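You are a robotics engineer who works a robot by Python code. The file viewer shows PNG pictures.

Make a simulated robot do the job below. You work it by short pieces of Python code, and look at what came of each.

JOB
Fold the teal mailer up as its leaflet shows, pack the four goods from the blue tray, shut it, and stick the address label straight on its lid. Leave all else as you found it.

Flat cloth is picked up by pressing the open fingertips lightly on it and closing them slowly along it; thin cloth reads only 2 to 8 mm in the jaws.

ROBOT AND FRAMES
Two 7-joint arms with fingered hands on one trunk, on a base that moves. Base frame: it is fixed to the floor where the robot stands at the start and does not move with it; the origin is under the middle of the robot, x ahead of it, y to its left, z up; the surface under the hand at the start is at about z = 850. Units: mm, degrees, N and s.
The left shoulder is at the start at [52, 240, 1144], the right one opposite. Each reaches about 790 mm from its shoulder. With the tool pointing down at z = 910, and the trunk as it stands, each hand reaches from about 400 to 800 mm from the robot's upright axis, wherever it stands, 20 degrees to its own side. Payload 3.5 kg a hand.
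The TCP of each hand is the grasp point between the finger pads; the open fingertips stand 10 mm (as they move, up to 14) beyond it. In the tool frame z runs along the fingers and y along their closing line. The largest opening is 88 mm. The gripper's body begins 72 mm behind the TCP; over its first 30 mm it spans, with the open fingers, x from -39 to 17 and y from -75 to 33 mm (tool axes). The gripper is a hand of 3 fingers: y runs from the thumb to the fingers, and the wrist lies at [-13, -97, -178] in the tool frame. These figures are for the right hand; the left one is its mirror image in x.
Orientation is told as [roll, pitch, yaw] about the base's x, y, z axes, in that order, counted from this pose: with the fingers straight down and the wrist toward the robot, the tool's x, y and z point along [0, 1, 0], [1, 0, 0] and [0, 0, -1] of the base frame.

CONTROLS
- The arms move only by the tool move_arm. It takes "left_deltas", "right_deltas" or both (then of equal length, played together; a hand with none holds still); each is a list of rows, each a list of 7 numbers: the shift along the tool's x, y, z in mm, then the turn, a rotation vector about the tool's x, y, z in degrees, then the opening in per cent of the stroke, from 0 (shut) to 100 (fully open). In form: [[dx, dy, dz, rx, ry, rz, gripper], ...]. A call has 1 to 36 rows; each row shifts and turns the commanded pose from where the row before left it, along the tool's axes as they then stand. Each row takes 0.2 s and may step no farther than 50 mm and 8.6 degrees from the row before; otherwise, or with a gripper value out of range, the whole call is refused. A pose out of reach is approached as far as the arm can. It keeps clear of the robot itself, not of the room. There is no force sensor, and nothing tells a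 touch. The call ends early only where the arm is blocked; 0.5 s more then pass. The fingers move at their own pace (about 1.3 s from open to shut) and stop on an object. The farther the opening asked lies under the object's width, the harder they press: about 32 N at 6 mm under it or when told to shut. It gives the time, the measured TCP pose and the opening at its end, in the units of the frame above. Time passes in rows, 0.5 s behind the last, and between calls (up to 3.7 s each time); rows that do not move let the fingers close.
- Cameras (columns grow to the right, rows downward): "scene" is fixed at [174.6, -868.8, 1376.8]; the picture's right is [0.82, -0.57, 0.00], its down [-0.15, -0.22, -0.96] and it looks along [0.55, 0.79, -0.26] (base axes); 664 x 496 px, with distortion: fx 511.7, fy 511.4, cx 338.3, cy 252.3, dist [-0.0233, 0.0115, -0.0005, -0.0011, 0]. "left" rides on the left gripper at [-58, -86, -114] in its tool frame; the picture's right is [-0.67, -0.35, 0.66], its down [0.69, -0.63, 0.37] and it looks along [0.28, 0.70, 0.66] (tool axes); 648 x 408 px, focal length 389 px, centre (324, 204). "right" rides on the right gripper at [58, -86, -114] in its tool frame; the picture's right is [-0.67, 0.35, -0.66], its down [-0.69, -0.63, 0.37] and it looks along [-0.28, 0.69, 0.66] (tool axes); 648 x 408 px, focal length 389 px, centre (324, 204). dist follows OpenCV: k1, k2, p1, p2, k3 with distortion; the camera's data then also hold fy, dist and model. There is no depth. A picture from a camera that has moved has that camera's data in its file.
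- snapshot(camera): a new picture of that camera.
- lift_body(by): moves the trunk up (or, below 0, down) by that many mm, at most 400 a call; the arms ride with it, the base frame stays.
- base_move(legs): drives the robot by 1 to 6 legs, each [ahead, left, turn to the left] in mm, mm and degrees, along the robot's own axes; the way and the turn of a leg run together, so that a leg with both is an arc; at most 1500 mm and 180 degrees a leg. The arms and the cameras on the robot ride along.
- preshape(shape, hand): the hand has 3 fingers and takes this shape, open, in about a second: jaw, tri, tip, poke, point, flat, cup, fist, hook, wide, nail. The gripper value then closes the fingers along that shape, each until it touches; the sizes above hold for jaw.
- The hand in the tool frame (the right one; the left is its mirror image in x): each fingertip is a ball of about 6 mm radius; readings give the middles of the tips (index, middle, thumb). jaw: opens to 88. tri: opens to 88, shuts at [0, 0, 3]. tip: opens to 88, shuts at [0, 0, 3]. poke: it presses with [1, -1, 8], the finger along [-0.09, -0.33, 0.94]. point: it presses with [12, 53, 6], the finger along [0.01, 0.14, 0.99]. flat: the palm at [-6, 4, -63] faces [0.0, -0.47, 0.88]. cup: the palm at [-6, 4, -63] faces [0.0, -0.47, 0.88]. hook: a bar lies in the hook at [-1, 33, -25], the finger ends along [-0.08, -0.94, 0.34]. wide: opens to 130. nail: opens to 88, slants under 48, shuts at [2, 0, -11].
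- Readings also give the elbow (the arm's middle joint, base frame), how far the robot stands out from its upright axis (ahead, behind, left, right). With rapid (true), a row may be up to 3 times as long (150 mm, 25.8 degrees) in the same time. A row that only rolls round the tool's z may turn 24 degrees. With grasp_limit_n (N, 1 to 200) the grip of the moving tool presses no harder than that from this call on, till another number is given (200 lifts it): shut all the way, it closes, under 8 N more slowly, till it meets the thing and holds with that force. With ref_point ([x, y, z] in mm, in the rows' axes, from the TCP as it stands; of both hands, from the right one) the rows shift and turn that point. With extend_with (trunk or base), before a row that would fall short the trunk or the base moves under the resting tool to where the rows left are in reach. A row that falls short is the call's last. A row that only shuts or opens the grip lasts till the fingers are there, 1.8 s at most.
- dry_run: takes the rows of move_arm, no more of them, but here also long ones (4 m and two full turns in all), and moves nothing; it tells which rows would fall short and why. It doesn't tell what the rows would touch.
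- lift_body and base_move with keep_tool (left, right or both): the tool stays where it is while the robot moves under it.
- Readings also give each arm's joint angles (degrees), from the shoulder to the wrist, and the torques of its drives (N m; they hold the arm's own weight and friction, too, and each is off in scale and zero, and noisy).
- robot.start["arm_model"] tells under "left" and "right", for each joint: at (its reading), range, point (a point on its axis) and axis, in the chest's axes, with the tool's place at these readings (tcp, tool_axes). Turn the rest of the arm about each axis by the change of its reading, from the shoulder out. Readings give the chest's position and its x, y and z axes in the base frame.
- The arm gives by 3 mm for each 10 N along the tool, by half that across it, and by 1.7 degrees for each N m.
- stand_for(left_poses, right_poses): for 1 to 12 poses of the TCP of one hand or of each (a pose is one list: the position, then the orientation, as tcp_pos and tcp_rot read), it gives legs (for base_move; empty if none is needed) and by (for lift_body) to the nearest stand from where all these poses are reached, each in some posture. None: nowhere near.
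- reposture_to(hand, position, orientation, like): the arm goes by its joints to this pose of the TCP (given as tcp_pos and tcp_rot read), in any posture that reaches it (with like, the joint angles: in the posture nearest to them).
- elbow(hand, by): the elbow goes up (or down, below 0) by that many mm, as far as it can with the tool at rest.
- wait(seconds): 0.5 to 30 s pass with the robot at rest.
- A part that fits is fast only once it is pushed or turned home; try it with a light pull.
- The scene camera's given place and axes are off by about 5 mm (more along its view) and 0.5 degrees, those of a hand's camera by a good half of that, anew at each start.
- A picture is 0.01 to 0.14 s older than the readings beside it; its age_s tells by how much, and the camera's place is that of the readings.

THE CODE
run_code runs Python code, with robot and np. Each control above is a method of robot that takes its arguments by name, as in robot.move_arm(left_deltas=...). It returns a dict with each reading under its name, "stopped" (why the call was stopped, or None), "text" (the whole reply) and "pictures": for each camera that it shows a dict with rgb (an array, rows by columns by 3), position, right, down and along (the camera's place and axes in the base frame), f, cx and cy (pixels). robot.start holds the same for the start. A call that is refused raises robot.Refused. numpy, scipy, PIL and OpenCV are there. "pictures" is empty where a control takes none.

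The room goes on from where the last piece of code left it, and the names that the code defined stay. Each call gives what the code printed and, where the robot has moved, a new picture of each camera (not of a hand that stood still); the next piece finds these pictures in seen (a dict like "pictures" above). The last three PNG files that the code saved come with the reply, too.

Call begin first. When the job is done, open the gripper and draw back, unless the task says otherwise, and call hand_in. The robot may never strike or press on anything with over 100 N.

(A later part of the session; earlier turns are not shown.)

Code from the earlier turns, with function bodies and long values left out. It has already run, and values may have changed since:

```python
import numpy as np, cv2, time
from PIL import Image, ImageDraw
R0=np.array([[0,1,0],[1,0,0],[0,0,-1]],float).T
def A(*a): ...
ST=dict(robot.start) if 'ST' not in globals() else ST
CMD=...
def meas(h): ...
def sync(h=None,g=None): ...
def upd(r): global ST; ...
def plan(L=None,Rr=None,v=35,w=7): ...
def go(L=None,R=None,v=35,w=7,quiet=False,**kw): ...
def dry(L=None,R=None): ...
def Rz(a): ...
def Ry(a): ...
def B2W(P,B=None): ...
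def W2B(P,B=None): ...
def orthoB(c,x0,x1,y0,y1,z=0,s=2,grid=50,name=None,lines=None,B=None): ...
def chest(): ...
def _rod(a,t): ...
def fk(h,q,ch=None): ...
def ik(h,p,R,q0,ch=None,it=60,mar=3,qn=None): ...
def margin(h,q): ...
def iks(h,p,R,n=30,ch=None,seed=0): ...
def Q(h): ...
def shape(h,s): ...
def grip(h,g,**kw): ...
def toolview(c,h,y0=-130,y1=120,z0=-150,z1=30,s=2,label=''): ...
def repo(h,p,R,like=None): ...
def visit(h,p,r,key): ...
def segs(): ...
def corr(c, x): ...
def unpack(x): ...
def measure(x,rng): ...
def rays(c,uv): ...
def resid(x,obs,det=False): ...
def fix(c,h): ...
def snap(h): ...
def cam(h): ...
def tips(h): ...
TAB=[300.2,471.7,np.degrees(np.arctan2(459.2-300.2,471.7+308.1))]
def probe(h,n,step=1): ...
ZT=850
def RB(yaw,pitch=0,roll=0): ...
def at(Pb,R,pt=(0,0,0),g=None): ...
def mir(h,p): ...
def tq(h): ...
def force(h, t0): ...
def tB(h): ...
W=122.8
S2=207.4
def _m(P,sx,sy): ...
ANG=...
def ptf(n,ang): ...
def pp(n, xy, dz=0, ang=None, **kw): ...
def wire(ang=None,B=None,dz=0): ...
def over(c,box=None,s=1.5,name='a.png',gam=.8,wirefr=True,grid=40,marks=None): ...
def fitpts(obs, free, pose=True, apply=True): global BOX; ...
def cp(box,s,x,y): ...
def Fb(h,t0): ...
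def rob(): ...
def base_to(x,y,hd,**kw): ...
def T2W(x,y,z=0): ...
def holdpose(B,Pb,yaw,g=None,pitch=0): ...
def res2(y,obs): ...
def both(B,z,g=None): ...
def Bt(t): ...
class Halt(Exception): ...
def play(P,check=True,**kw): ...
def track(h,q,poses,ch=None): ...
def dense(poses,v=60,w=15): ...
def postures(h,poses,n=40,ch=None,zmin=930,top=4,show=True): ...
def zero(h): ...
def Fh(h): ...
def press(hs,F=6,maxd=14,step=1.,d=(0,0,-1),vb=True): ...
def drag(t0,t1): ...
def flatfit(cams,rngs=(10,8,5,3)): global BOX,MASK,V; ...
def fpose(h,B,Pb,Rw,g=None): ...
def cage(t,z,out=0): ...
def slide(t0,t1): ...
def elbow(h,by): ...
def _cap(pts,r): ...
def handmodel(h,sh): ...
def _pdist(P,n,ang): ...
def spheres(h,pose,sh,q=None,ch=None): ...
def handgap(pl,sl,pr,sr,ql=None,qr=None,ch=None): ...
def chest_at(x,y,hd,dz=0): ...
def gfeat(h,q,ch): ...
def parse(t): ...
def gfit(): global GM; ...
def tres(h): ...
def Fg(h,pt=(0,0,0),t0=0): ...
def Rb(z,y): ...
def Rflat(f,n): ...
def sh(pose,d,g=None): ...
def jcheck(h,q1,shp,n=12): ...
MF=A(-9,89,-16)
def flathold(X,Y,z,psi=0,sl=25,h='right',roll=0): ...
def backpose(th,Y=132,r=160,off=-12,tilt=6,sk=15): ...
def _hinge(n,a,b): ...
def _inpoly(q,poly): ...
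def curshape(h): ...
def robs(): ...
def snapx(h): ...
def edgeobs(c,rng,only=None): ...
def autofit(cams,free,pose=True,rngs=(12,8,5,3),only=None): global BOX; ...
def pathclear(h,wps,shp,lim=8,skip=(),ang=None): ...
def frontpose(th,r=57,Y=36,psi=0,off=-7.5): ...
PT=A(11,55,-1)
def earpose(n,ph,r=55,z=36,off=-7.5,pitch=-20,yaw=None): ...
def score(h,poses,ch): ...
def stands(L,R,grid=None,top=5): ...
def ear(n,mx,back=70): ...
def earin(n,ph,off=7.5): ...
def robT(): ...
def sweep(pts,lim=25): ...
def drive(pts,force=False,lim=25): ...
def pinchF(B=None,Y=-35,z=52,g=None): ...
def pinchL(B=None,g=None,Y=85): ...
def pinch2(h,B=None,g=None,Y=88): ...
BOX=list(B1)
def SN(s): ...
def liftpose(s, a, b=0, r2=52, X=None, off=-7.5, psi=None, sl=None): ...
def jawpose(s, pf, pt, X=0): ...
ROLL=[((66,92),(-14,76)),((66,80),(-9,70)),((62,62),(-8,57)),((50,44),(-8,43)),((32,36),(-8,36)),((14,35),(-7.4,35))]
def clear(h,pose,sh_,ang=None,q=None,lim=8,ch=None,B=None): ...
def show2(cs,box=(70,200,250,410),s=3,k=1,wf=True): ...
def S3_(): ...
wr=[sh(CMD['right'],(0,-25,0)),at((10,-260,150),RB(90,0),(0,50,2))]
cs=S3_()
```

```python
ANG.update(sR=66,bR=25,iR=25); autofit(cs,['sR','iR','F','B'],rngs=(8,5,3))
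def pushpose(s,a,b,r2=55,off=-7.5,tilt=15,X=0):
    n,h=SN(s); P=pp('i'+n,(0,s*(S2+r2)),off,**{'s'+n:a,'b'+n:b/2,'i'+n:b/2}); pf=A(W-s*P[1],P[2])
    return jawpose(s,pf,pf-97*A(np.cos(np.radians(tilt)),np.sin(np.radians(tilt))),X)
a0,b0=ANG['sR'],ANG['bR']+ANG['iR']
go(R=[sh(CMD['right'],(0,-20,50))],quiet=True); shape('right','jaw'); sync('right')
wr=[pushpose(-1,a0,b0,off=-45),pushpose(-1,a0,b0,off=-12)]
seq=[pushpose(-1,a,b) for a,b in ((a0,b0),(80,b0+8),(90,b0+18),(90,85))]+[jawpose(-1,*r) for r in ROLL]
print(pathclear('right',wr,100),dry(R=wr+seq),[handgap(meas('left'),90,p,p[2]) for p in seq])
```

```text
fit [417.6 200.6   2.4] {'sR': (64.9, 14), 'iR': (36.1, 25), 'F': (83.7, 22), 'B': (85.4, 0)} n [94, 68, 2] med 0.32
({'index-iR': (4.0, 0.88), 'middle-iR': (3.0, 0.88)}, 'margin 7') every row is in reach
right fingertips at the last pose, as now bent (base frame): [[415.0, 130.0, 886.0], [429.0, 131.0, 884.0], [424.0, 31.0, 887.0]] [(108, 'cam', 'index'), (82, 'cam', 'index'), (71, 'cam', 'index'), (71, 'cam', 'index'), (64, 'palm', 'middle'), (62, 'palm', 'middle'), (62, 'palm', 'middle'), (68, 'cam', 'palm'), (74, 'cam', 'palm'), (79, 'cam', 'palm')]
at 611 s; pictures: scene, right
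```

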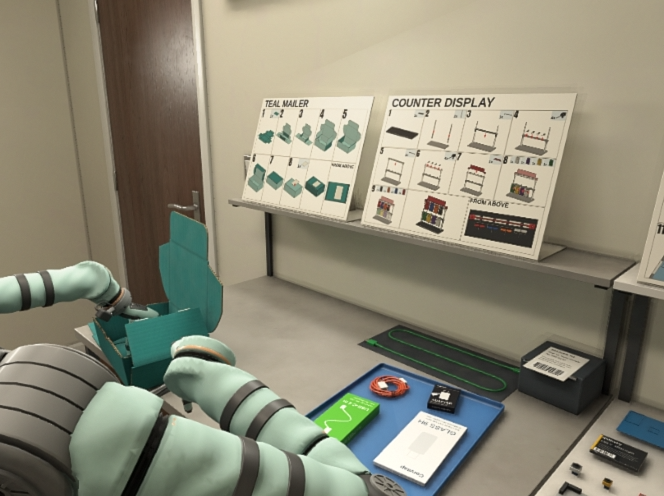

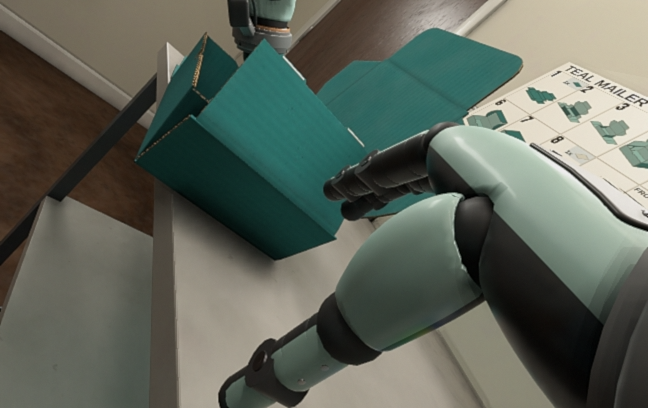

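```python
_plan0=plan
def plan(L=None,Rr=None,v=35,w=7):
    out=_plan0(L,Rr,v,w)
    for h,seq in out.items():
        g=CMD[h][2]; last=seq[-1][2]
        for p in seq:
            if abs(p[2]-g)>=4.2:
                g=last if 0<abs(last-p[2])<4.2 and abs(last-g)>=4.2 else p[2]
            p[2]=g
    return out
go(R=wr[:1],quiet=True); go(R=wr[1:],v=12)
go(R=seq[:5],v=7,grasp_limit_n=18); print(Fg('right'),tB('right'))
go(R=seq[5:8],v=5); print(Fg('right'),tB('right'),ST['right_width'])
ANG.update(sR=90,bR=70,iR=70); cs=S3_(); show2(cs)
```

```text
right t 615.7 [424.3  21.6 969.7] [  0.1 -15.   92.6] err [-0.9   1.06 -0.3 ] [-0.    0.1   0.22] w 86.3 q [ 69  46 -52 101  81 -57  27] el [ 472 -400 1076]
right t 619.5 [422.  101.2 935.5] [  0.2 -11.2  92.3] err [ 0.29 -2.18 -0.95] [-0.12  0.19 -0.07] w 55.4 q [ 76  30 -56  77  82 -57  20] el [ 443 -312 1069]
[-0.47 -4.97 -1.68] [[  -4.57  -71.7    86.33]
 [   9.94  -65.5    88.32]
 [  -0.97 -125.29   75.3 ]]
right t 622.3 [420.9  99.6 894.6] [ 0.1 -1.1 92.5] err [-1.01  0.77 -1.4 ] [0.11 0.1  0.1 ] w 40.5 q [ 78  25 -60  68  87 -63  19] el [ 428 -289 1071]
[-0.19 -0.59  1.28] [[  -5.72  -74.47   41.52]
 [   8.58  -73.55   41.71]
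 [  -0.24 -125.99   42.12]] 40.5
at 623 s; pictures: scene, right, a.png
```

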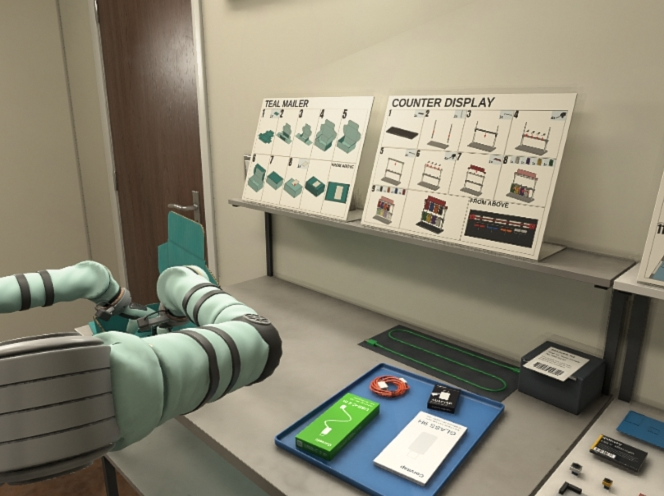

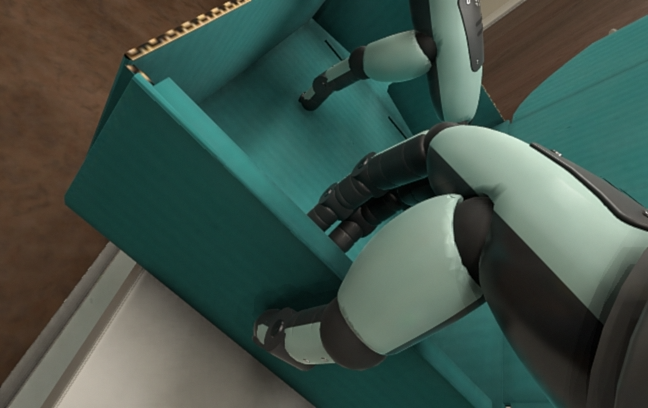

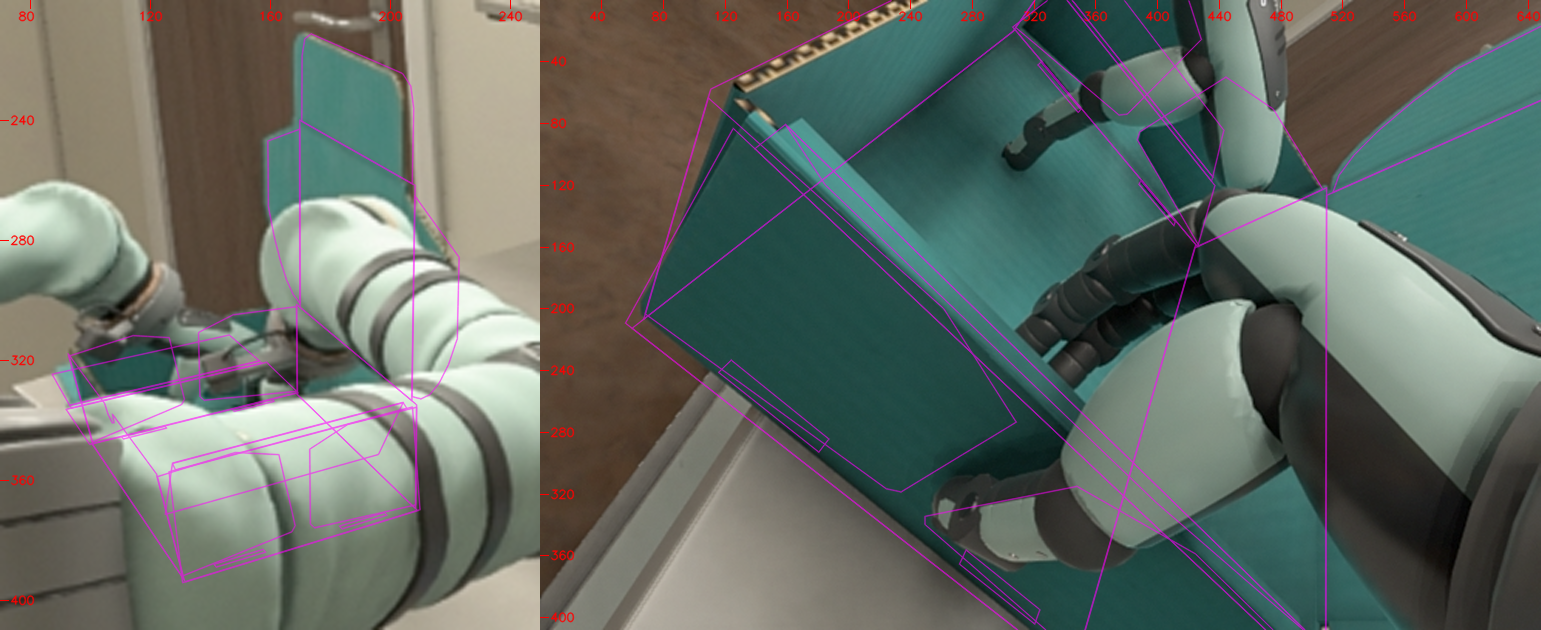

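```python
ANG.update(F=88,B=87.5); autofit(cs,['F','B','sR','lid'],rngs=(8,5,3)); print(tB('right'))
go(R=[jawpose(-1,(32,36),(-7,36))],v=4); print(Fg('right'),tB('right'),ST['right_width'])
go(R=[jawpose(-1,(20,34),(-7,34))],v=3,quiet=True); print(Fg('right'),tB('right'),ST['right_width'])
p=jawpose(-1,(14,34),(-7.4,34)); go(R=[p],v=3,quiet=True); print(Fg('right'),tB('right'),ST['right_width'])
grip('right',0); upd(robot.wait(seconds=1)); print(Fg('right'),tB('right'),ST['right_width'])
ANG.update(sR=90,bR=90,iR=90); cs=S3_(); show2(cs)
```

```text
fit [418.4 203.6   1.8] {'F': (85.2, 5), 'B': (86.1, 0), 'sR': (90.8, 4), 'lid': (0.5, 0)} n [43, 17, 6] med 0.24
[[  -5.78  -77.5    41.52]
 [   8.51  -76.44   41.71]
 [   0.23 -128.96   42.12]]
right t 625.7 [422.3  93.7 888.7] [-0.1  0.2 92. ] err [0.44 0.36 0.2 ] [-0.2  -0.11  0.18] w 30.4 q [ 78  25 -60  69  86 -64  20] el [ 431 -289 1069]
[ 0.09 -1.76  2.04] [[  -5.71  -89.98   35.82]
 [   9.39  -88.44   35.74]
 [   0.82 -130.16   36.87]] 30.4
[1.32 1.97 6.76] [[  -5.11  -97.65   35.09]
 [   9.99  -97.3    35.32]
 [   0.48 -127.63   36.5 ]] 20.3
[1.61 4.81 5.78] [[  -5.98  -99.7    35.42]
 [   8.22  -99.28   34.75]
 [  -1.34 -129.4    35.98]] 20.8
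[1.63 4.83 5.13] [[  -5.99  -99.9    35.32]
 [   7.61  -99.88   35.95]
 [  -1.35 -129.59   35.88]] 21.0
at 630 s; pictures: scene, right, a.png
```

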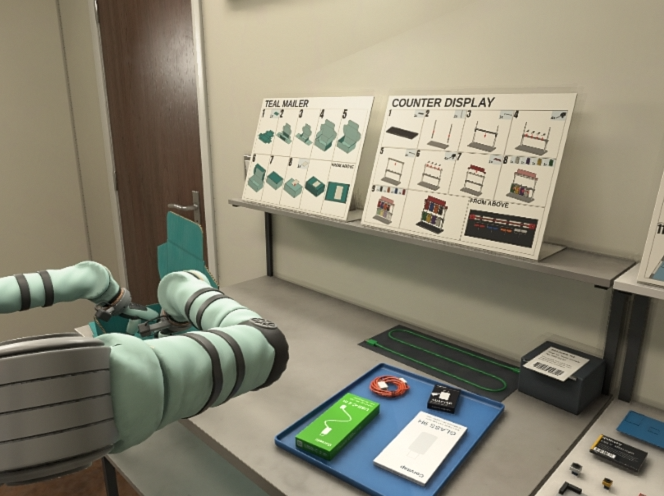

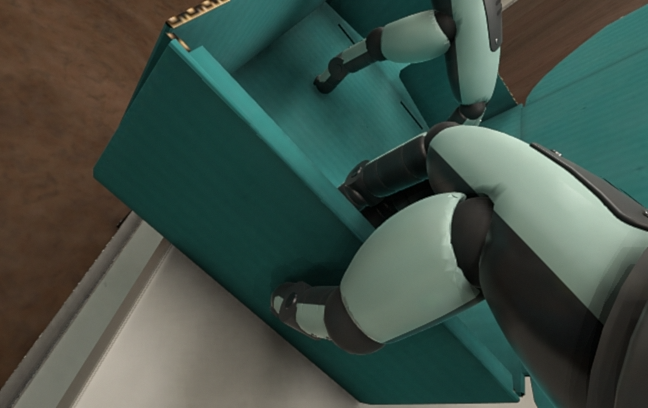

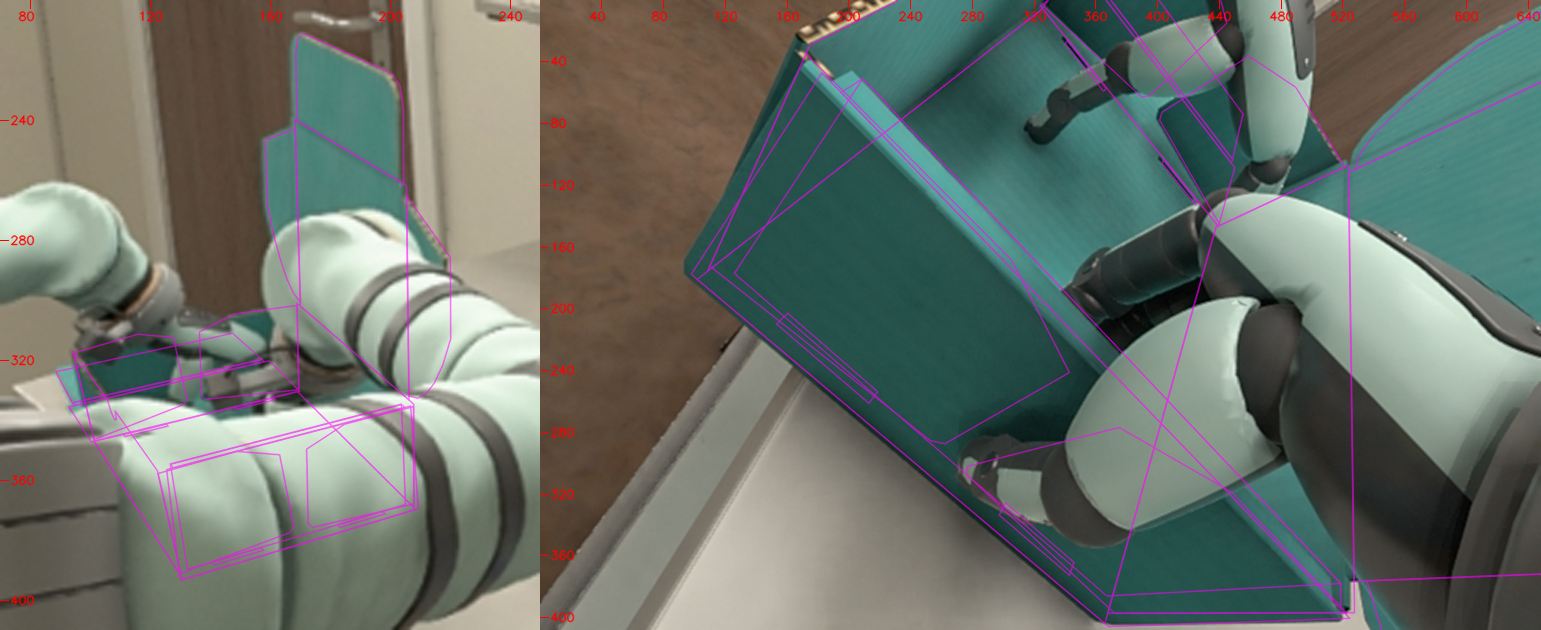

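```python
over(cs[2],name='a.png',s=1.5,gam=.6,wirefr=False); print(ST['right_fingertips'],Fh('left'),tB('left'))
```

```text
[[4.6, 16.9, 2.5], [-9.0, 16.9, 1.9], [0.0, -12.8, 1.9]] [-2.98 -4.01 14.57] [[ 49.09  26.24  10.26]
 [ 49.88  40.85  10.2 ]
 [-38.41  29.82   9.54]]
at 630 s; pictures: a.png
```

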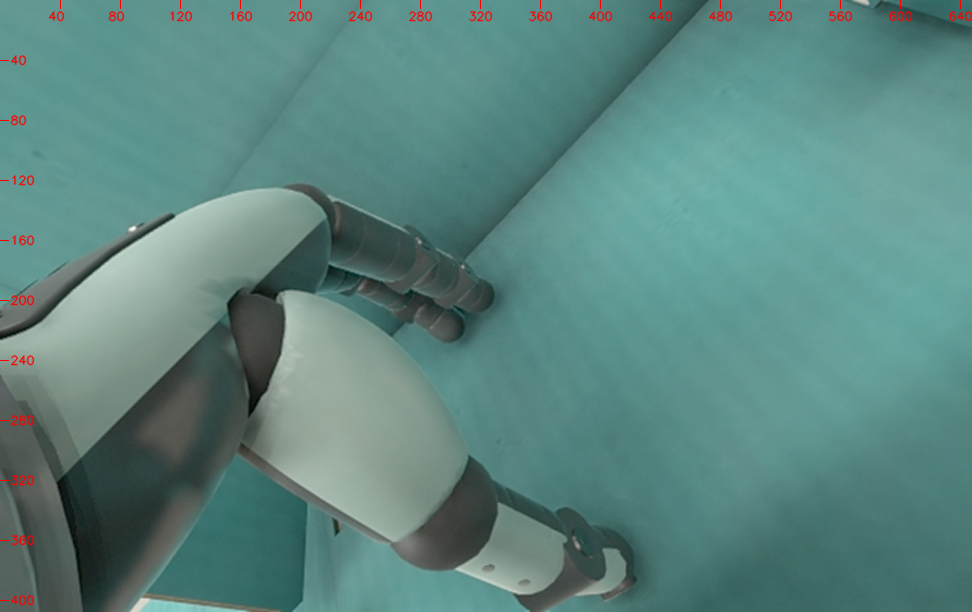

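```python
go(L=[sh(CMD['left'],(0,0,12))],v=4,quiet=True)
wl=[at((-10,45,60),RB(-45),g=40)]; print(pathclear('left',wl,40),handgap(wl[0],40,meas('right'),25))
go(L=wl,v=15); cs=S3_(); ANG['iR']=79; autofit(cs,['F','B','sR','iR'],rngs=(6,4,3)); over(cs[2],(324,0,648,220),name='a.png',s=3.5,gam=.6,wirefr=False); print(ST['right_width'],Fg('right'))
```

```text
({'thumb-base': (8.0, 0.0), 'index-base': (8.0, 0.0), 'middle-base': (7.0, 0.0)}, 'no track') (92, 'index', 'middle')
Traceback (most recent call last):
  File "code92", line 4, in <module>
    go(L=wl,v=15); cs=S3_(); ANG['iR']=79; autofit(cs,['F','B','sR','iR'],rngs=(6,4,3)); over(cs[2],(324,0,648,220),name='a.png',s=3.5,gam=.6,wirefr=False); print(ST['right_width'],Fg('right'))
    ~~^^^^^^^^^^^
  File "code30", line 11, in play
    if not t.startswith('every'): raise Halt('dry run: '+t[:400])
                                  ^^^^^^^^^^^^^^^^^^^^^^^^^^^^^^^
Halt: dry run: left hand would fall short: row 6, 7 (row 6: the arm is stretched; short by 7.0 mm and 6.0 degrees; the last pose is in reach with the trunk moved by -150.0 mm; with extend_with the robot looks for a place from which the rows are in reach)
left fingertips at the last pose, as now bent (base frame): [[436.0, 214.0, 906.0], [447.0, 225.0, 906.0], [373.0, 280.0, 905.0]]
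at 634 s; pictures: scene, left
```

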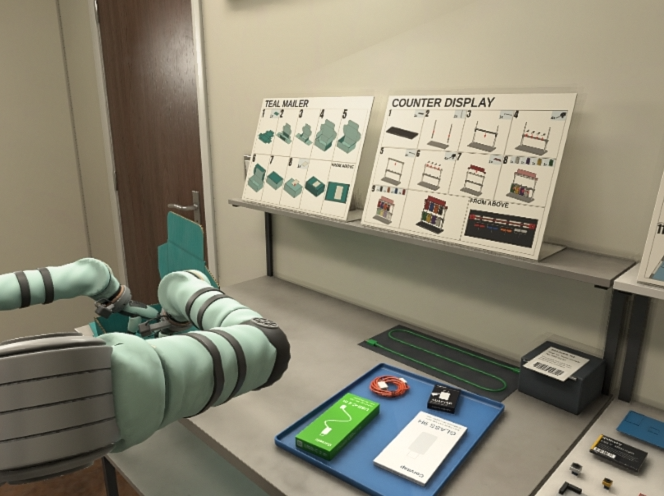

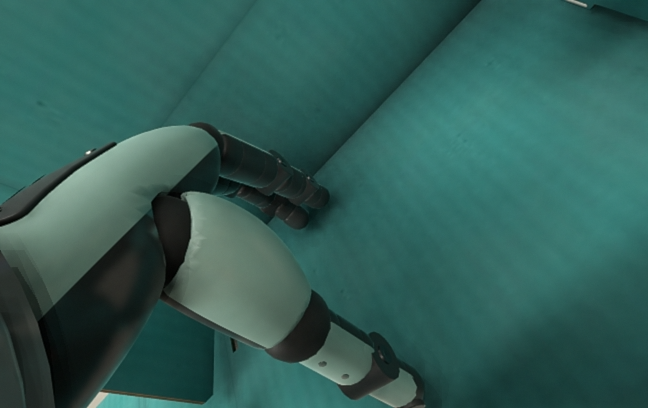

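```python
wl=[at((-10,10,45),RB(-28),g=40)]; print(pathclear('left',wl,40),handgap(wl[0],40,meas('right'),25))
go(L=wl,v=15); cs=S3_(); ANG['iR']=79; autofit(cs,['F','B','sR','iR'],rngs=(6,4,3)); over(cs[2],(324,0,648,220),name='a.png',s=3.5,gam=.6,wirefr=False); print(ST['right_width'],Fg('right'))
```

```text
({'thumb-base': (8.0, 0.0), 'index-base': (8.0, 0.0), 'middle-base': (7.0, 0.0)}, 'margin 43') (60, 'index', 'middle')
left t 635.1 [408.  212.5 894. ] [  0.   -0.4 -26.1] err [-0.04 -0.76 -1.  ] [-0.18 -0.36  0.08] w 40.0 q [ 74  34 -46  48 112 -77 -26] el [  52  159 1073]
fit [417.4 200.8   1.6] {'F': (84.7, 11), 'B': (86.4, 0), 'sR': (86.2, 6), 'iR': (75.8, 10)} n [55, 17, 13] med 0.30
18.8 [ 0.13 -0.87  6.77]
at 635 s; pictures: scene, left, a.png
```

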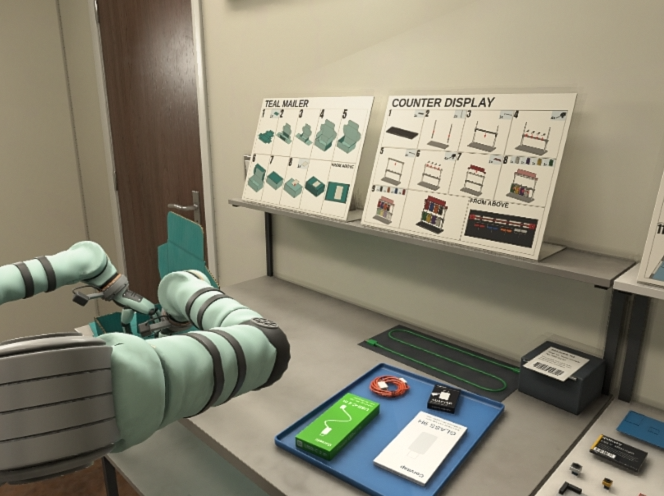

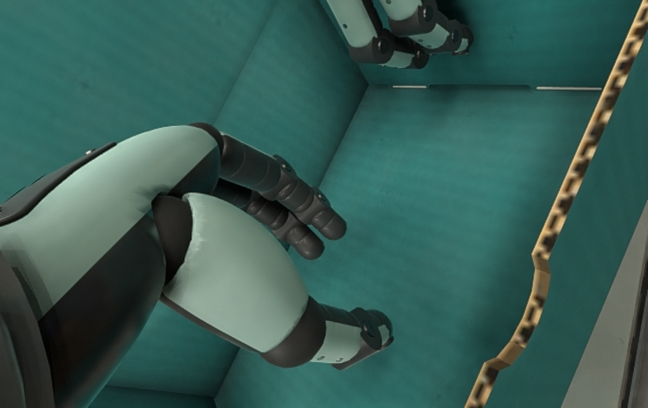

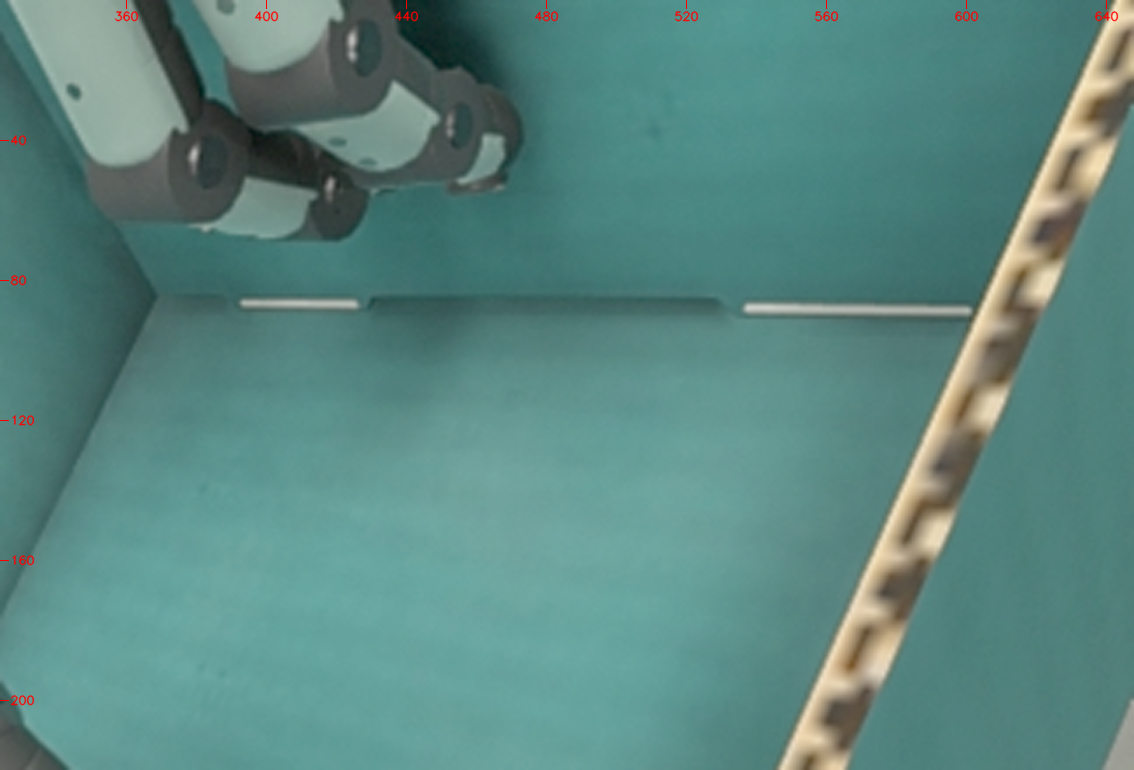

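```python
go(R=[sh(CMD['right'],(0,0,2.5))],quiet=True); print(ST['right_width'],Fg('right'))
play({'right':[[CMD['right'][0],CMD['right'][1],0]]*4},grasp_limit_n=200); print(ST['right_width'],Fg('right'),tB('right'))
upd(robot.wait(seconds=1)); print(ST['right_width'])
over(snapx('left'),(324,0,648,160),name='a.png',s=3,gam=.6,wirefr=False);
```

```text
18.3 [ 0.19 -1.01  3.64]
11.2 [-0.01 -0.11  0.02] [[  -6.77 -108.35   36.35]
 [   7.32 -107.55   38.17]
 [  -0.76 -125.01   37.24]]
11.2
at 639 s; pictures: scene, right, a.png
```

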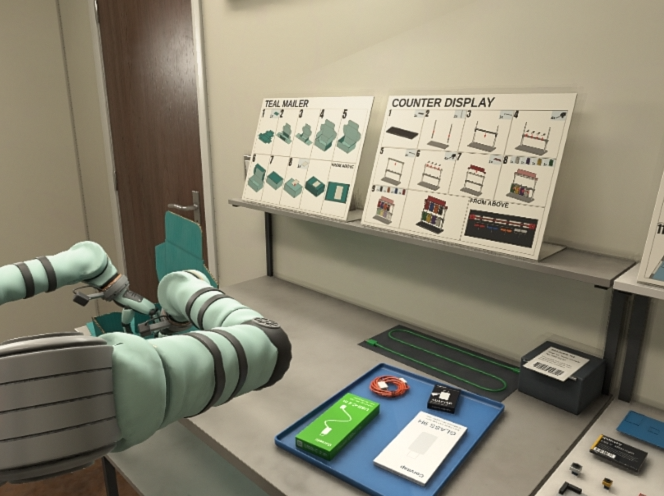

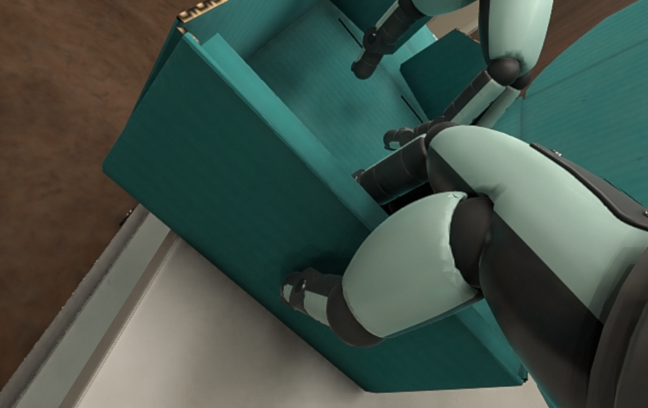

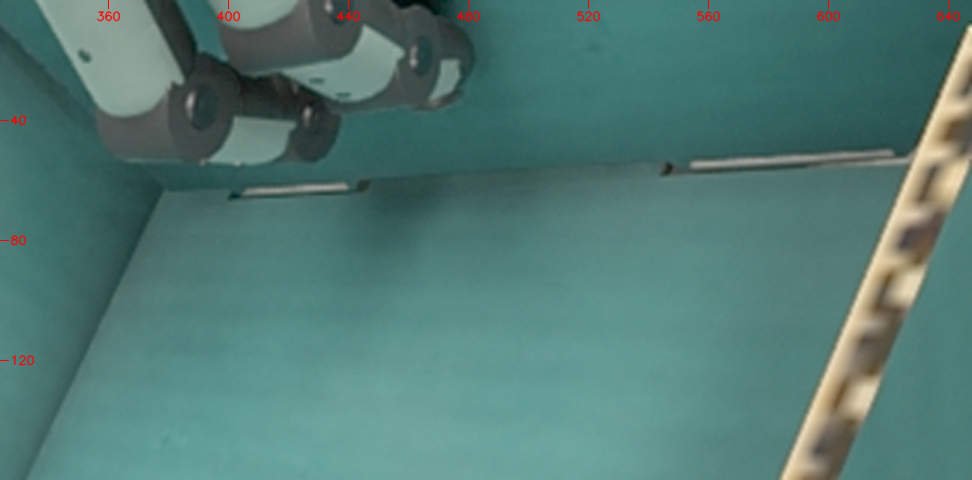

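```python
go(R=[sh(CMD['right'],(0,0,-1))],quiet=True); grip('right',30); c1=snapx('left')
go(R=[sh(CMD['right'],(0,0,70))],v=10,quiet=True); go(R=[sh(CMD['right'],(0,-70,30))],quiet=True)
ANG.update(sR=90,bR=90,iR=90); cs=S3_(); autofit(cs,['F','B','sR','iR','lid'],rngs=(8,5,3)); print(W2B([*BOX[:2],ZT],TAB),BOX[2]-TAB[2])
over(cs[2],(324,0,648,160),name='a.png',s=3,gam=.6,wirefr=False);
```

```text
fit [415.3 206.8   2.6] {'F': (85.8, 20), 'B': (86.3, 0), 'sR': (86.6, 5), 'iR': (91.5, 4), 'lid': (0.4, 0)} n [40, 35, 10] med 0.33
[  59.81 -282.54    0.  ] -8.949003190158619
at 643 s; pictures: scene, right, a.png
```

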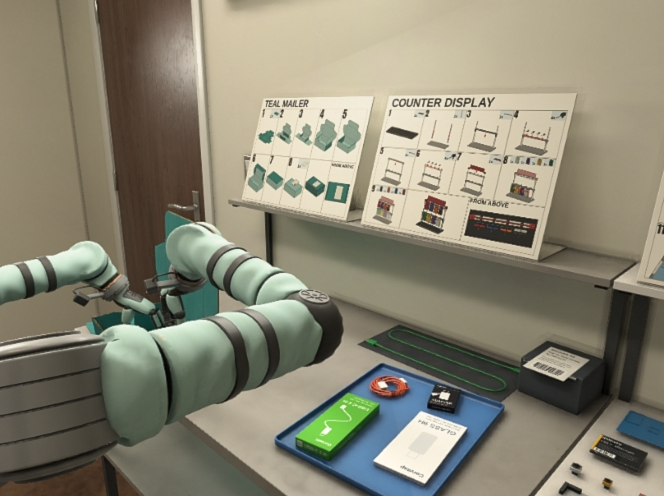

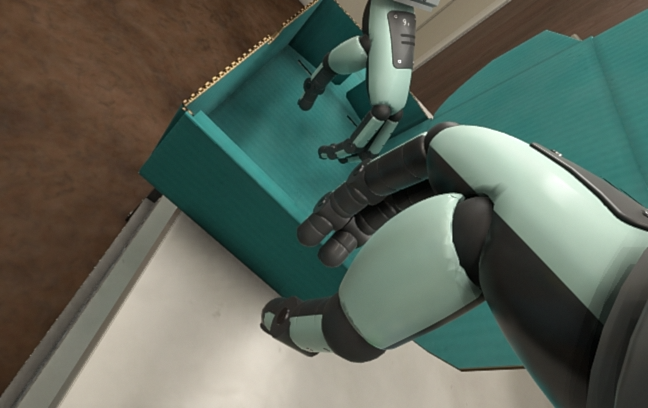

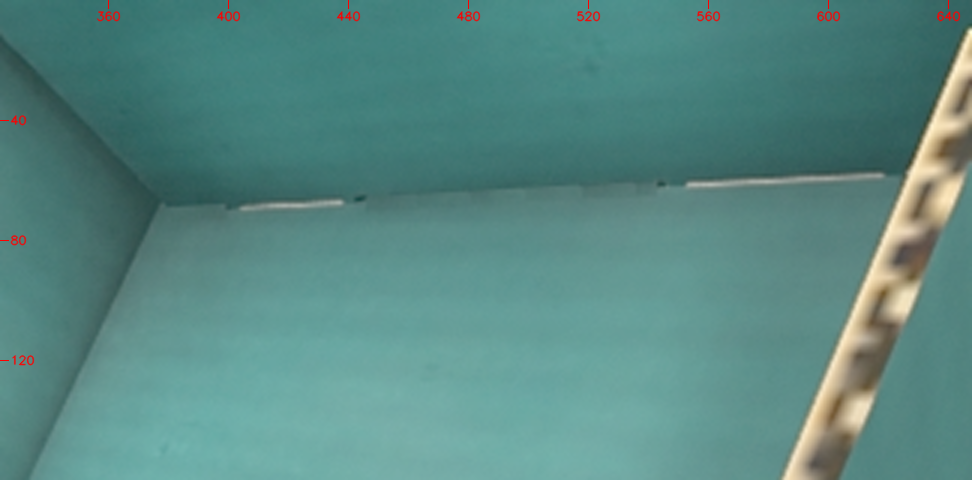

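```python
go(L=[sh(CMD['left'],(-10,0,80)),sh(CMD['left'],(-110,10,110))],quiet=True)
def pinchS(s,B=None,X=5,z=55,g=None):
    B=B or BOX; return [B2W((X,s*(W-1.5),z),B),Rz(B[2]-s*90)@R0,g]
sync('right'); wr=[sh(pinchS(-1),(0,0,60),35),pinchS(-1)]; print(pathclear('right',wr,35))
go(R=wr,v=20,quiet=True); grip('right',0,grasp_limit_n=12)
B0=list(BOX); B1=[*T2W(88,-238)[:2],TAB[2]-4]
go(R=[pinchS(-1,Bt(t)) for t in (.33,.66,1)],v=6,w=1.5); print(Fg('right')); grip('right',35)
go(R=[sh(CMD['right'],(0,0,65))],v=12,quiet=True); go(R=[sh(CMD['right'],(-30,-70,30))],quiet=True)
BOX=list(B1); cs=S3_(); autofit(cs,['B'],rngs=(20,12,8,5,3)); autofit(cs,['F','B','lid','sR'],rngs=(5,3)); print(W2B([*BOX[:2],ZT],TAB),BOX[2]-TAB[2]); show2(cs,k=2)
```

```text
({'thumb-sR': (6.0, 0.86), 'thumb-bR': (6.0, 0.86)}, 'margin 50')
right t 652.0 [456.9 137.  904.1] [ 0.2 -0.4 97.4] err [ 2.08  0.52 -0.9 ] [ 0.37  0.25 -0.12] w 5.0 q [ 84  14 -53  40  98 -66  -7] el [ 391 -237 1092]
[ 0.16  0.37 -0.63]
fit [436.1 253.9   6.1] {'B': (86.2, 0)} n [47, 38, 42] med 0.35
fit [436.9 253.3   6.3] {'F': (84.9, 14), 'B': (87.0, 0), 'lid': (-0.7, 0), 'sR': (89.0, 10)} n [46, 39, 42] med 0.35
[  90.29 -241.3     0.  ] -5.214254190498331
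at 657 s; pictures: scene, right, left, a.png
```

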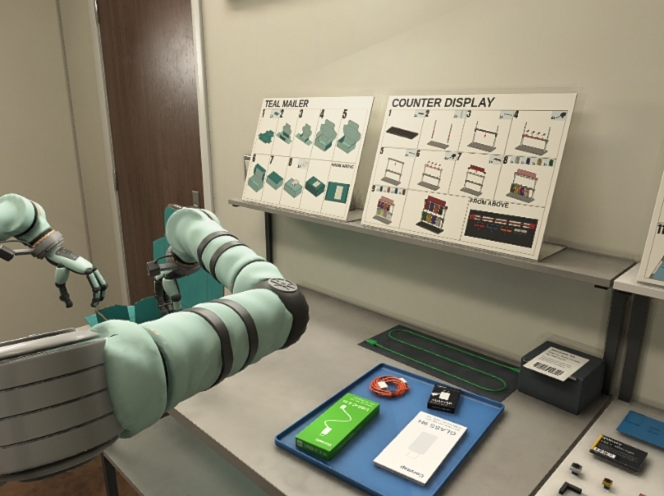

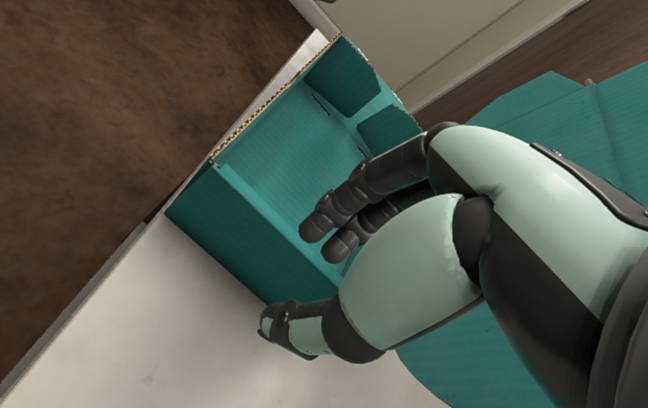

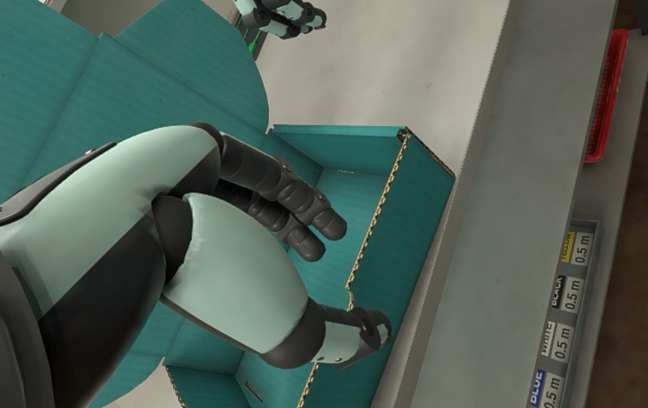

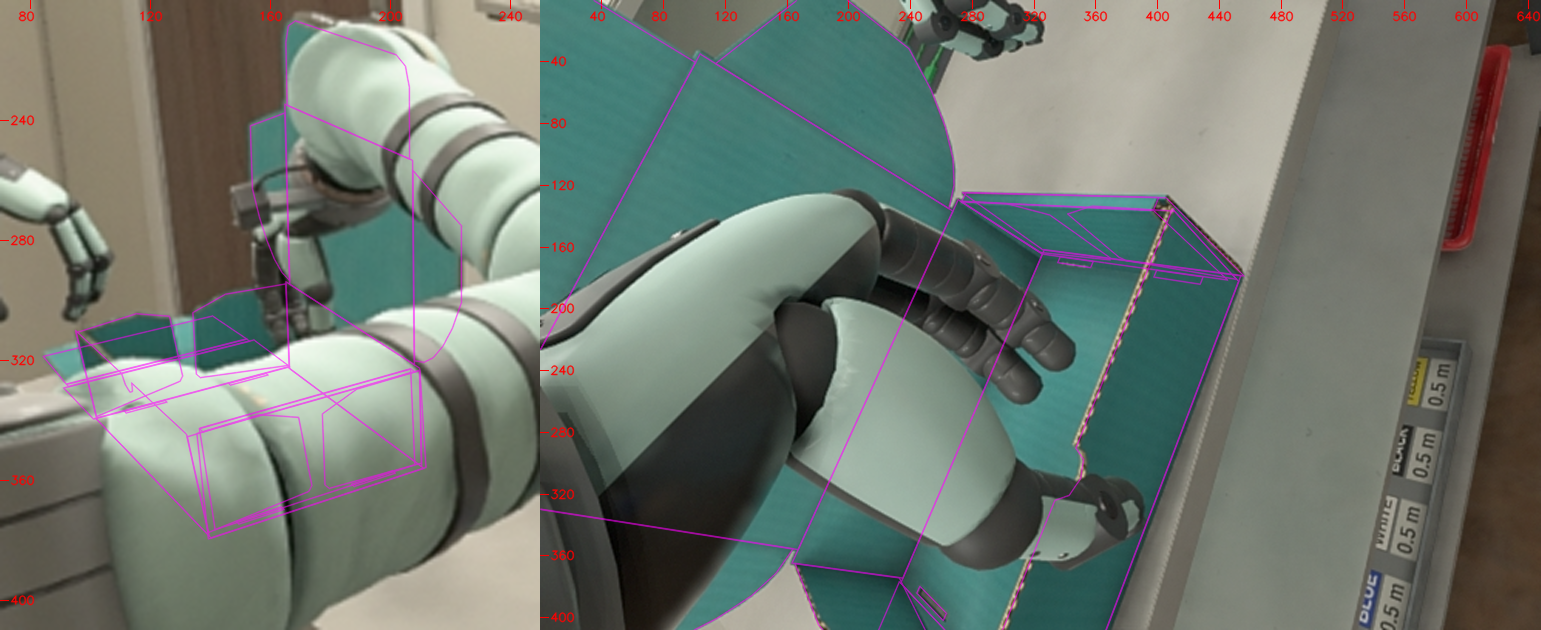

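```python
def homepose(h,x=430,y=190,z=1020,yaw=20):
    r=rob(); s=1 if h=='left' else -1; return [A(r[0],r[1],0)+Rz(r[2])@A(x,s*y,z),Rz(r[2]-s*yaw)@R0,None]
wr=[sh(CMD['right'],(-30,-110,10)),homepose('right')]; wl=[homepose('left')]
print(pathclear('right',wr,35,lim=20),pathclear('left',wl,40,lim=20))
go(R=wr); go(L=wl)
def liftpose(s,a,b=0,r2=55,X=-5,off=-7.5,psi=None,sl=None):
    n,h=SN(s)
    P=pp('i'+n,(X,s*(S2+r2)),off,**{'s'+n:a,'b'+n:b/2,'i'+n:b/2})
    return flathold(*P,psi=-s*80,sl=np.interp(a+b,[0,40,90,150,190],[0,3,10,30,40]) if sl is None else sl,h=h)
holdR=at((5,-35,10),RB(0),g=90)
LE=[sh(liftpose(1,-7),(0,40,60))]+[liftpose(1,a,b) for a,b in ((-7,0),(40,0),(90,90))]+[pushpose(1,65,60,off=-40)]+[jawpose(1,*ROLL[i]) for i in (0,5)]
g=[(x,y,hd) for x in (-480,-410,-340) for y in range(0,401,80) for hd in (-15,-30,-45)]
stands(LE,[holdR,sh(holdR,(0,0,110))],g);
```

```text
({}, 'margin 8') ({}, 'margin 8')
right t 659.4 [ 435.9 -189.9 1018.8] [ 0.5 -0.4 58.7] err [ 0.02 -1.57 -1.2 ] [0.6  0.22 0.  ] w 28.4 q [ 72  84 -51 137  92 -81  80] el [ 460 -562 1189]
left t 661.3 [ 196.7  107.5 1017.9] [ 0.1 -0.6 18.9] err [-1.59 -0.74 -2.1 ] [ 0.29 -0.54  0.2 ] w 35.3 q [ 70  81 -49 136  92 -84  81] el [-158  216 1175]
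[(30, 30, 51, -480, 0, -15), (23, 23, 28, -410, 80, -45), (20, 20, 31, -480, 0, -30), (17, 17, 26, -480, 80, -30), (16, 16, 48, -480, 80, -15)]
at 661 s; pictures: scene, right, left
```

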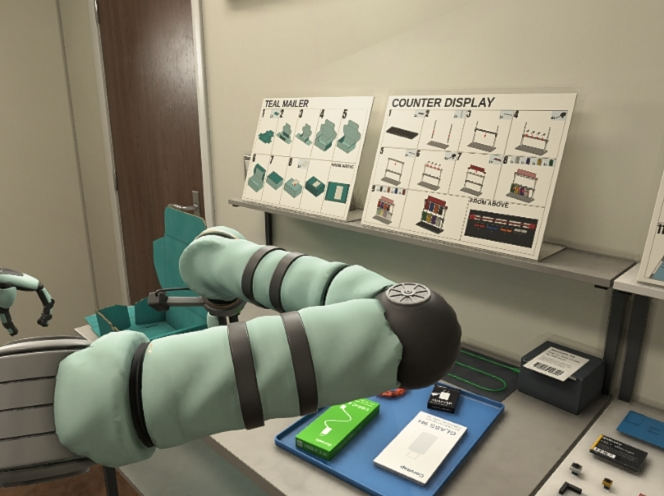

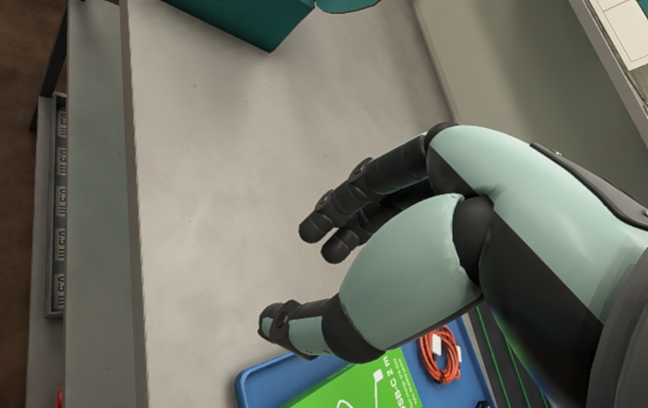

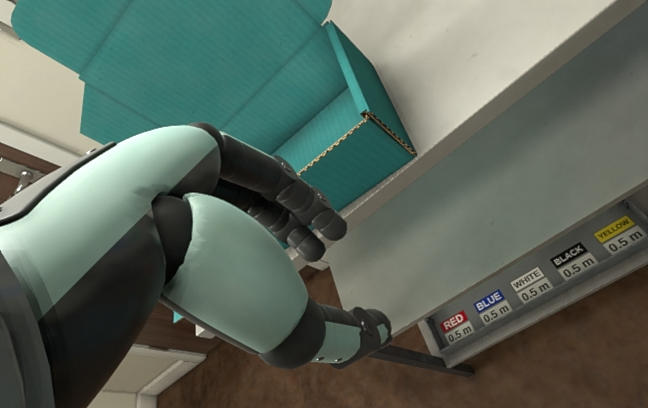

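```python
drive([(-470,-700,0),(-470,0,0),(-470,0,-17)])
elbow('right',-120); elbow('left',-120); sync()
holdR=at((5,-35,10),RB(0),g=90); wr=[sh(holdR,(-25,0,120),90),sh(holdR,(0,0,6))]
wl=[at((25,200,125),RB(-90,10),mir('left',PT),g=100)]
print(pathclear('right',wr,90),pathclear('left',wl,100))
go([wl[0]],[wr[0]])
cs=S3_(); autofit(cs,['feL','beL','F','B','lid','sL'],rngs=(8,5,3)); show2(cs,k=2)
```

```text
robot (table) [-471.73    7.91  -17.52] [487.0, 263.0, 557.0, 561.0]
right t 669.6 [ 248.   146.  1019.5] [ 0.5 -0.5 14.1] err [ 0.4 -0.4  0. ] [0.1  0.02 0.  ] w 28.4 q [  48   63  -19  136  100 -112   82] el [  31 -114 1068]
left t 670.8 [ 287.6  526.9 1016.8] [ -0.1  -0.4 -25.8] err [-0.2  0.1 -0.1] [-0.09  0.04  0.1 ] w 35.3 q [  48   59  -18  135  100 -117   84] el [ 131  818 1048]
({'thumb-base': (6.0, 0.93), 'index-base': (5.0, 0.93), 'index-table': (8.0, 0.93), 'middle-base': (4.0, 0.93), 'middle-table': (7.0, 0.93)}, 'margin 9') ({}, 'margin 9')
left t 673.1 [446.  508.9 983.4] [  0.   10.  -83.5] err [ 1.3  -1.16 -0.17] [-0.   -0.    0.19] w 86.0 q [  68   35  -19   70  115 -125   -2] el [ 210  689 1058]
right t 673.1 [421.  217.2 979.9] [-0.2  0.   6.2] err [ 0.15  0.88 -0.1 ] [-0.2  -0.02 -0.11] w 79.8 q [  66   36  -34   95   75 -108   73] el [ 136    9 1044]
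fit [436.  255.6   6.5] {'feL': (81.2, 14), 'beL': (80.8, 13), 'F': (84.8, 13), 'B': (85.7, 0), 'lid': (0.8, 0), 'sL': (0.3, 15)} n [92, 0, 50] med 0.32
at 673 s; pictures: scene, right, left, a.png
```

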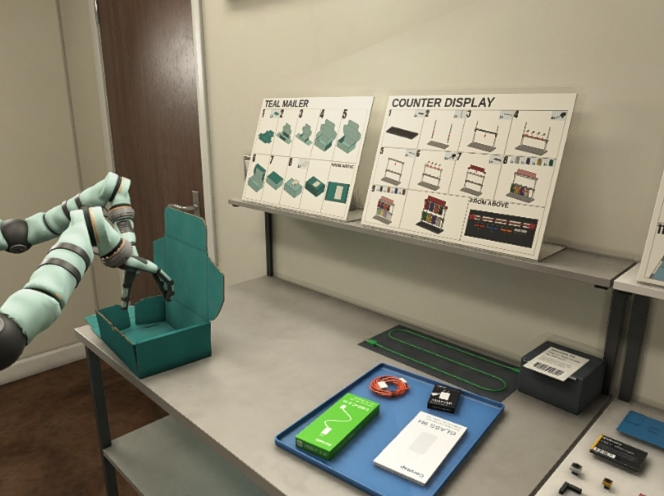

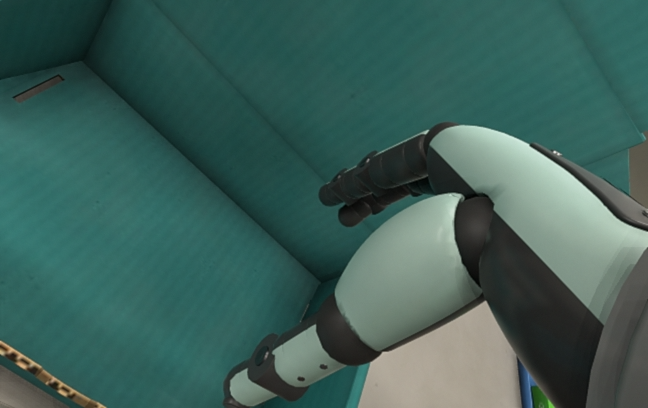

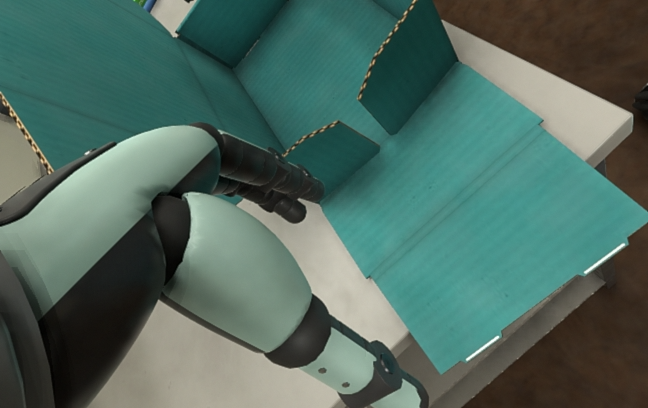

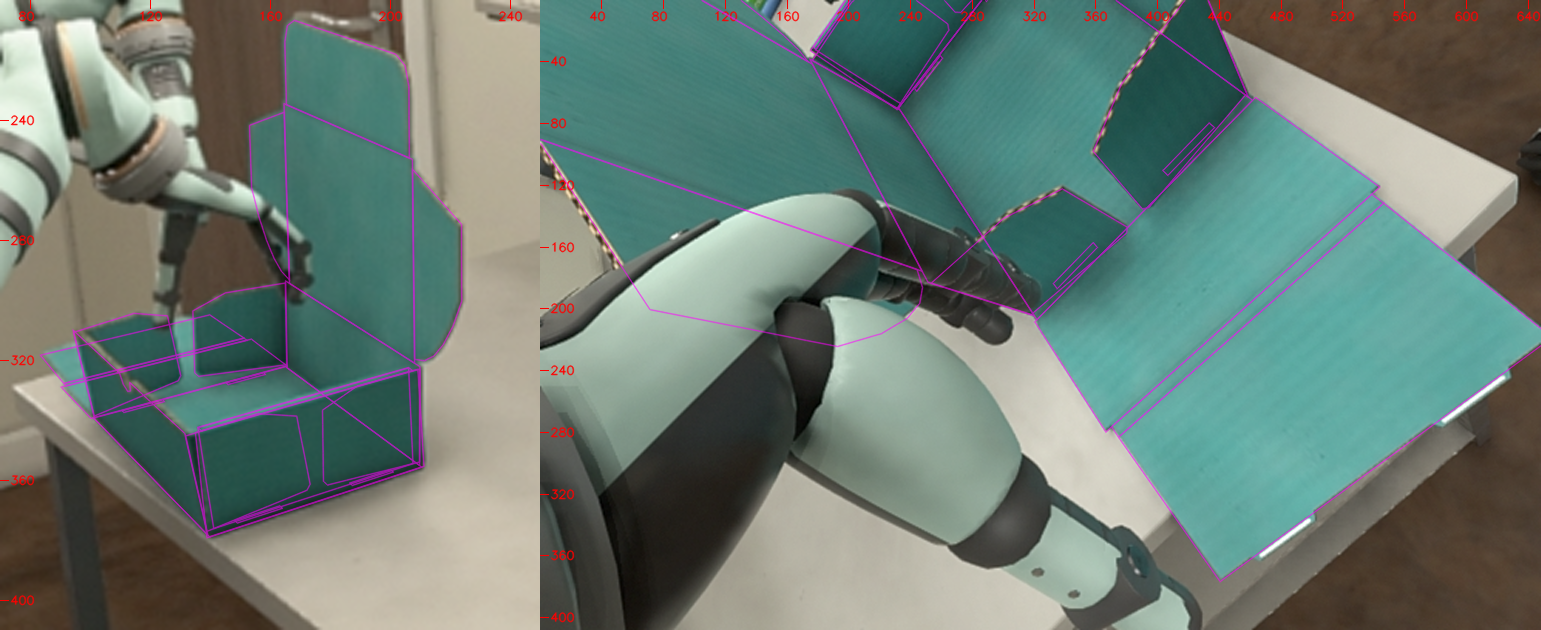

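```python
holdR=at((5,-35,10),RB(0),g=90); go(R=[sh(holdR,(0,0,6))],v=20,quiet=True); press('right',13,step=1.5)
shape('left','flat'); sync('left')
l0=liftpose(1,-7); wl=[sh(l0,(0,45,90)),sh(l0,(0,45,0)),l0]
seq=[liftpose(1,a,b) for a,b in ((0,0),(8,0),(15,0),(25,0),(35,0),(45,3),(60,5),(75,8),(90,12),(90,30),(90,50),(90,70),(90,90))]+[liftpose(1,90,108,sl=42)]
print(pathclear('left',wl,'flat'),dry(L=wl+seq),min(handgap(p,'flat',meas('right'),90) for p in seq))
go(L=wl[:1]); go(L=wl[1:],v=15); print(tB('left'),clear('left',meas('left'),'flat',q=Q('left'),lim=20))
go(L=seq[:9],v=10); ANG.update(sL=89,bL=6,iL=6,feL=90,beL=90); cs=S3_(); autofit(cs,['F','B','sL','iL'],rngs=(8,5,3)); show2(cs,k=2)
```

```text
press right F [-2.2  -0.78 13.2 ] cmd [  5. -35.   7.] tips [[52.4, -29.3, 8.0], [51.9, -43.4, 9.0], [-40.1, -34.6, 8.4]] 
({}, 'margin 38') every row is in reach
left fingertips at the last pose, as now bent (base frame): [[401.0, 325.0, 925.0], [421.0, 322.0, 921.0], [361.0, 348.0, 949.0]] (51, 'thumb', 'cam')
left t 681.2 [370.1 616.9 850.2] [  0.1 -36.8 -73.8] err [-0.17  1.9  -0.54] [ 0.09 -0.06 -0.25] w 0.0 q [  25   27   20   79  126 -106  -42] el [ 51 736 895]
left t 683.5 [375.9 572.8 760. ] [  0.1 -36.8 -73.8] err [ 0.53  2.51 -0.74] [ 0.09 -0.06 -0.25] w 0.0 q [  27   18   20   66  116 -102  -58] el [ 58 690 885]
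[[-24.54 268.78 -24.54]
 [ -3.95 262.35 -23.78]
 [-54.65 301.17 -29.67]] ['middle-iL 17', 'middle-table 17']
left t 689.6 [387.8 444.4 941.3] [  0.1 -23.1 -73.7] err [ 0.32  2.   -0.69] [-0.19 -0.15 -0.17] w 0.0 q [ 40  21   0  97 100 -99 -10] el [120 678 921]
fit [435.9 252.    6.6] {'F': (85.1, 23), 'B': (86.0, 0), 'sL': (87.9, 12), 'iL': (6.0, 15)} n [77, 0, 55] med 0.31
at 690 s; pictures: scene, right, left, a.png
```

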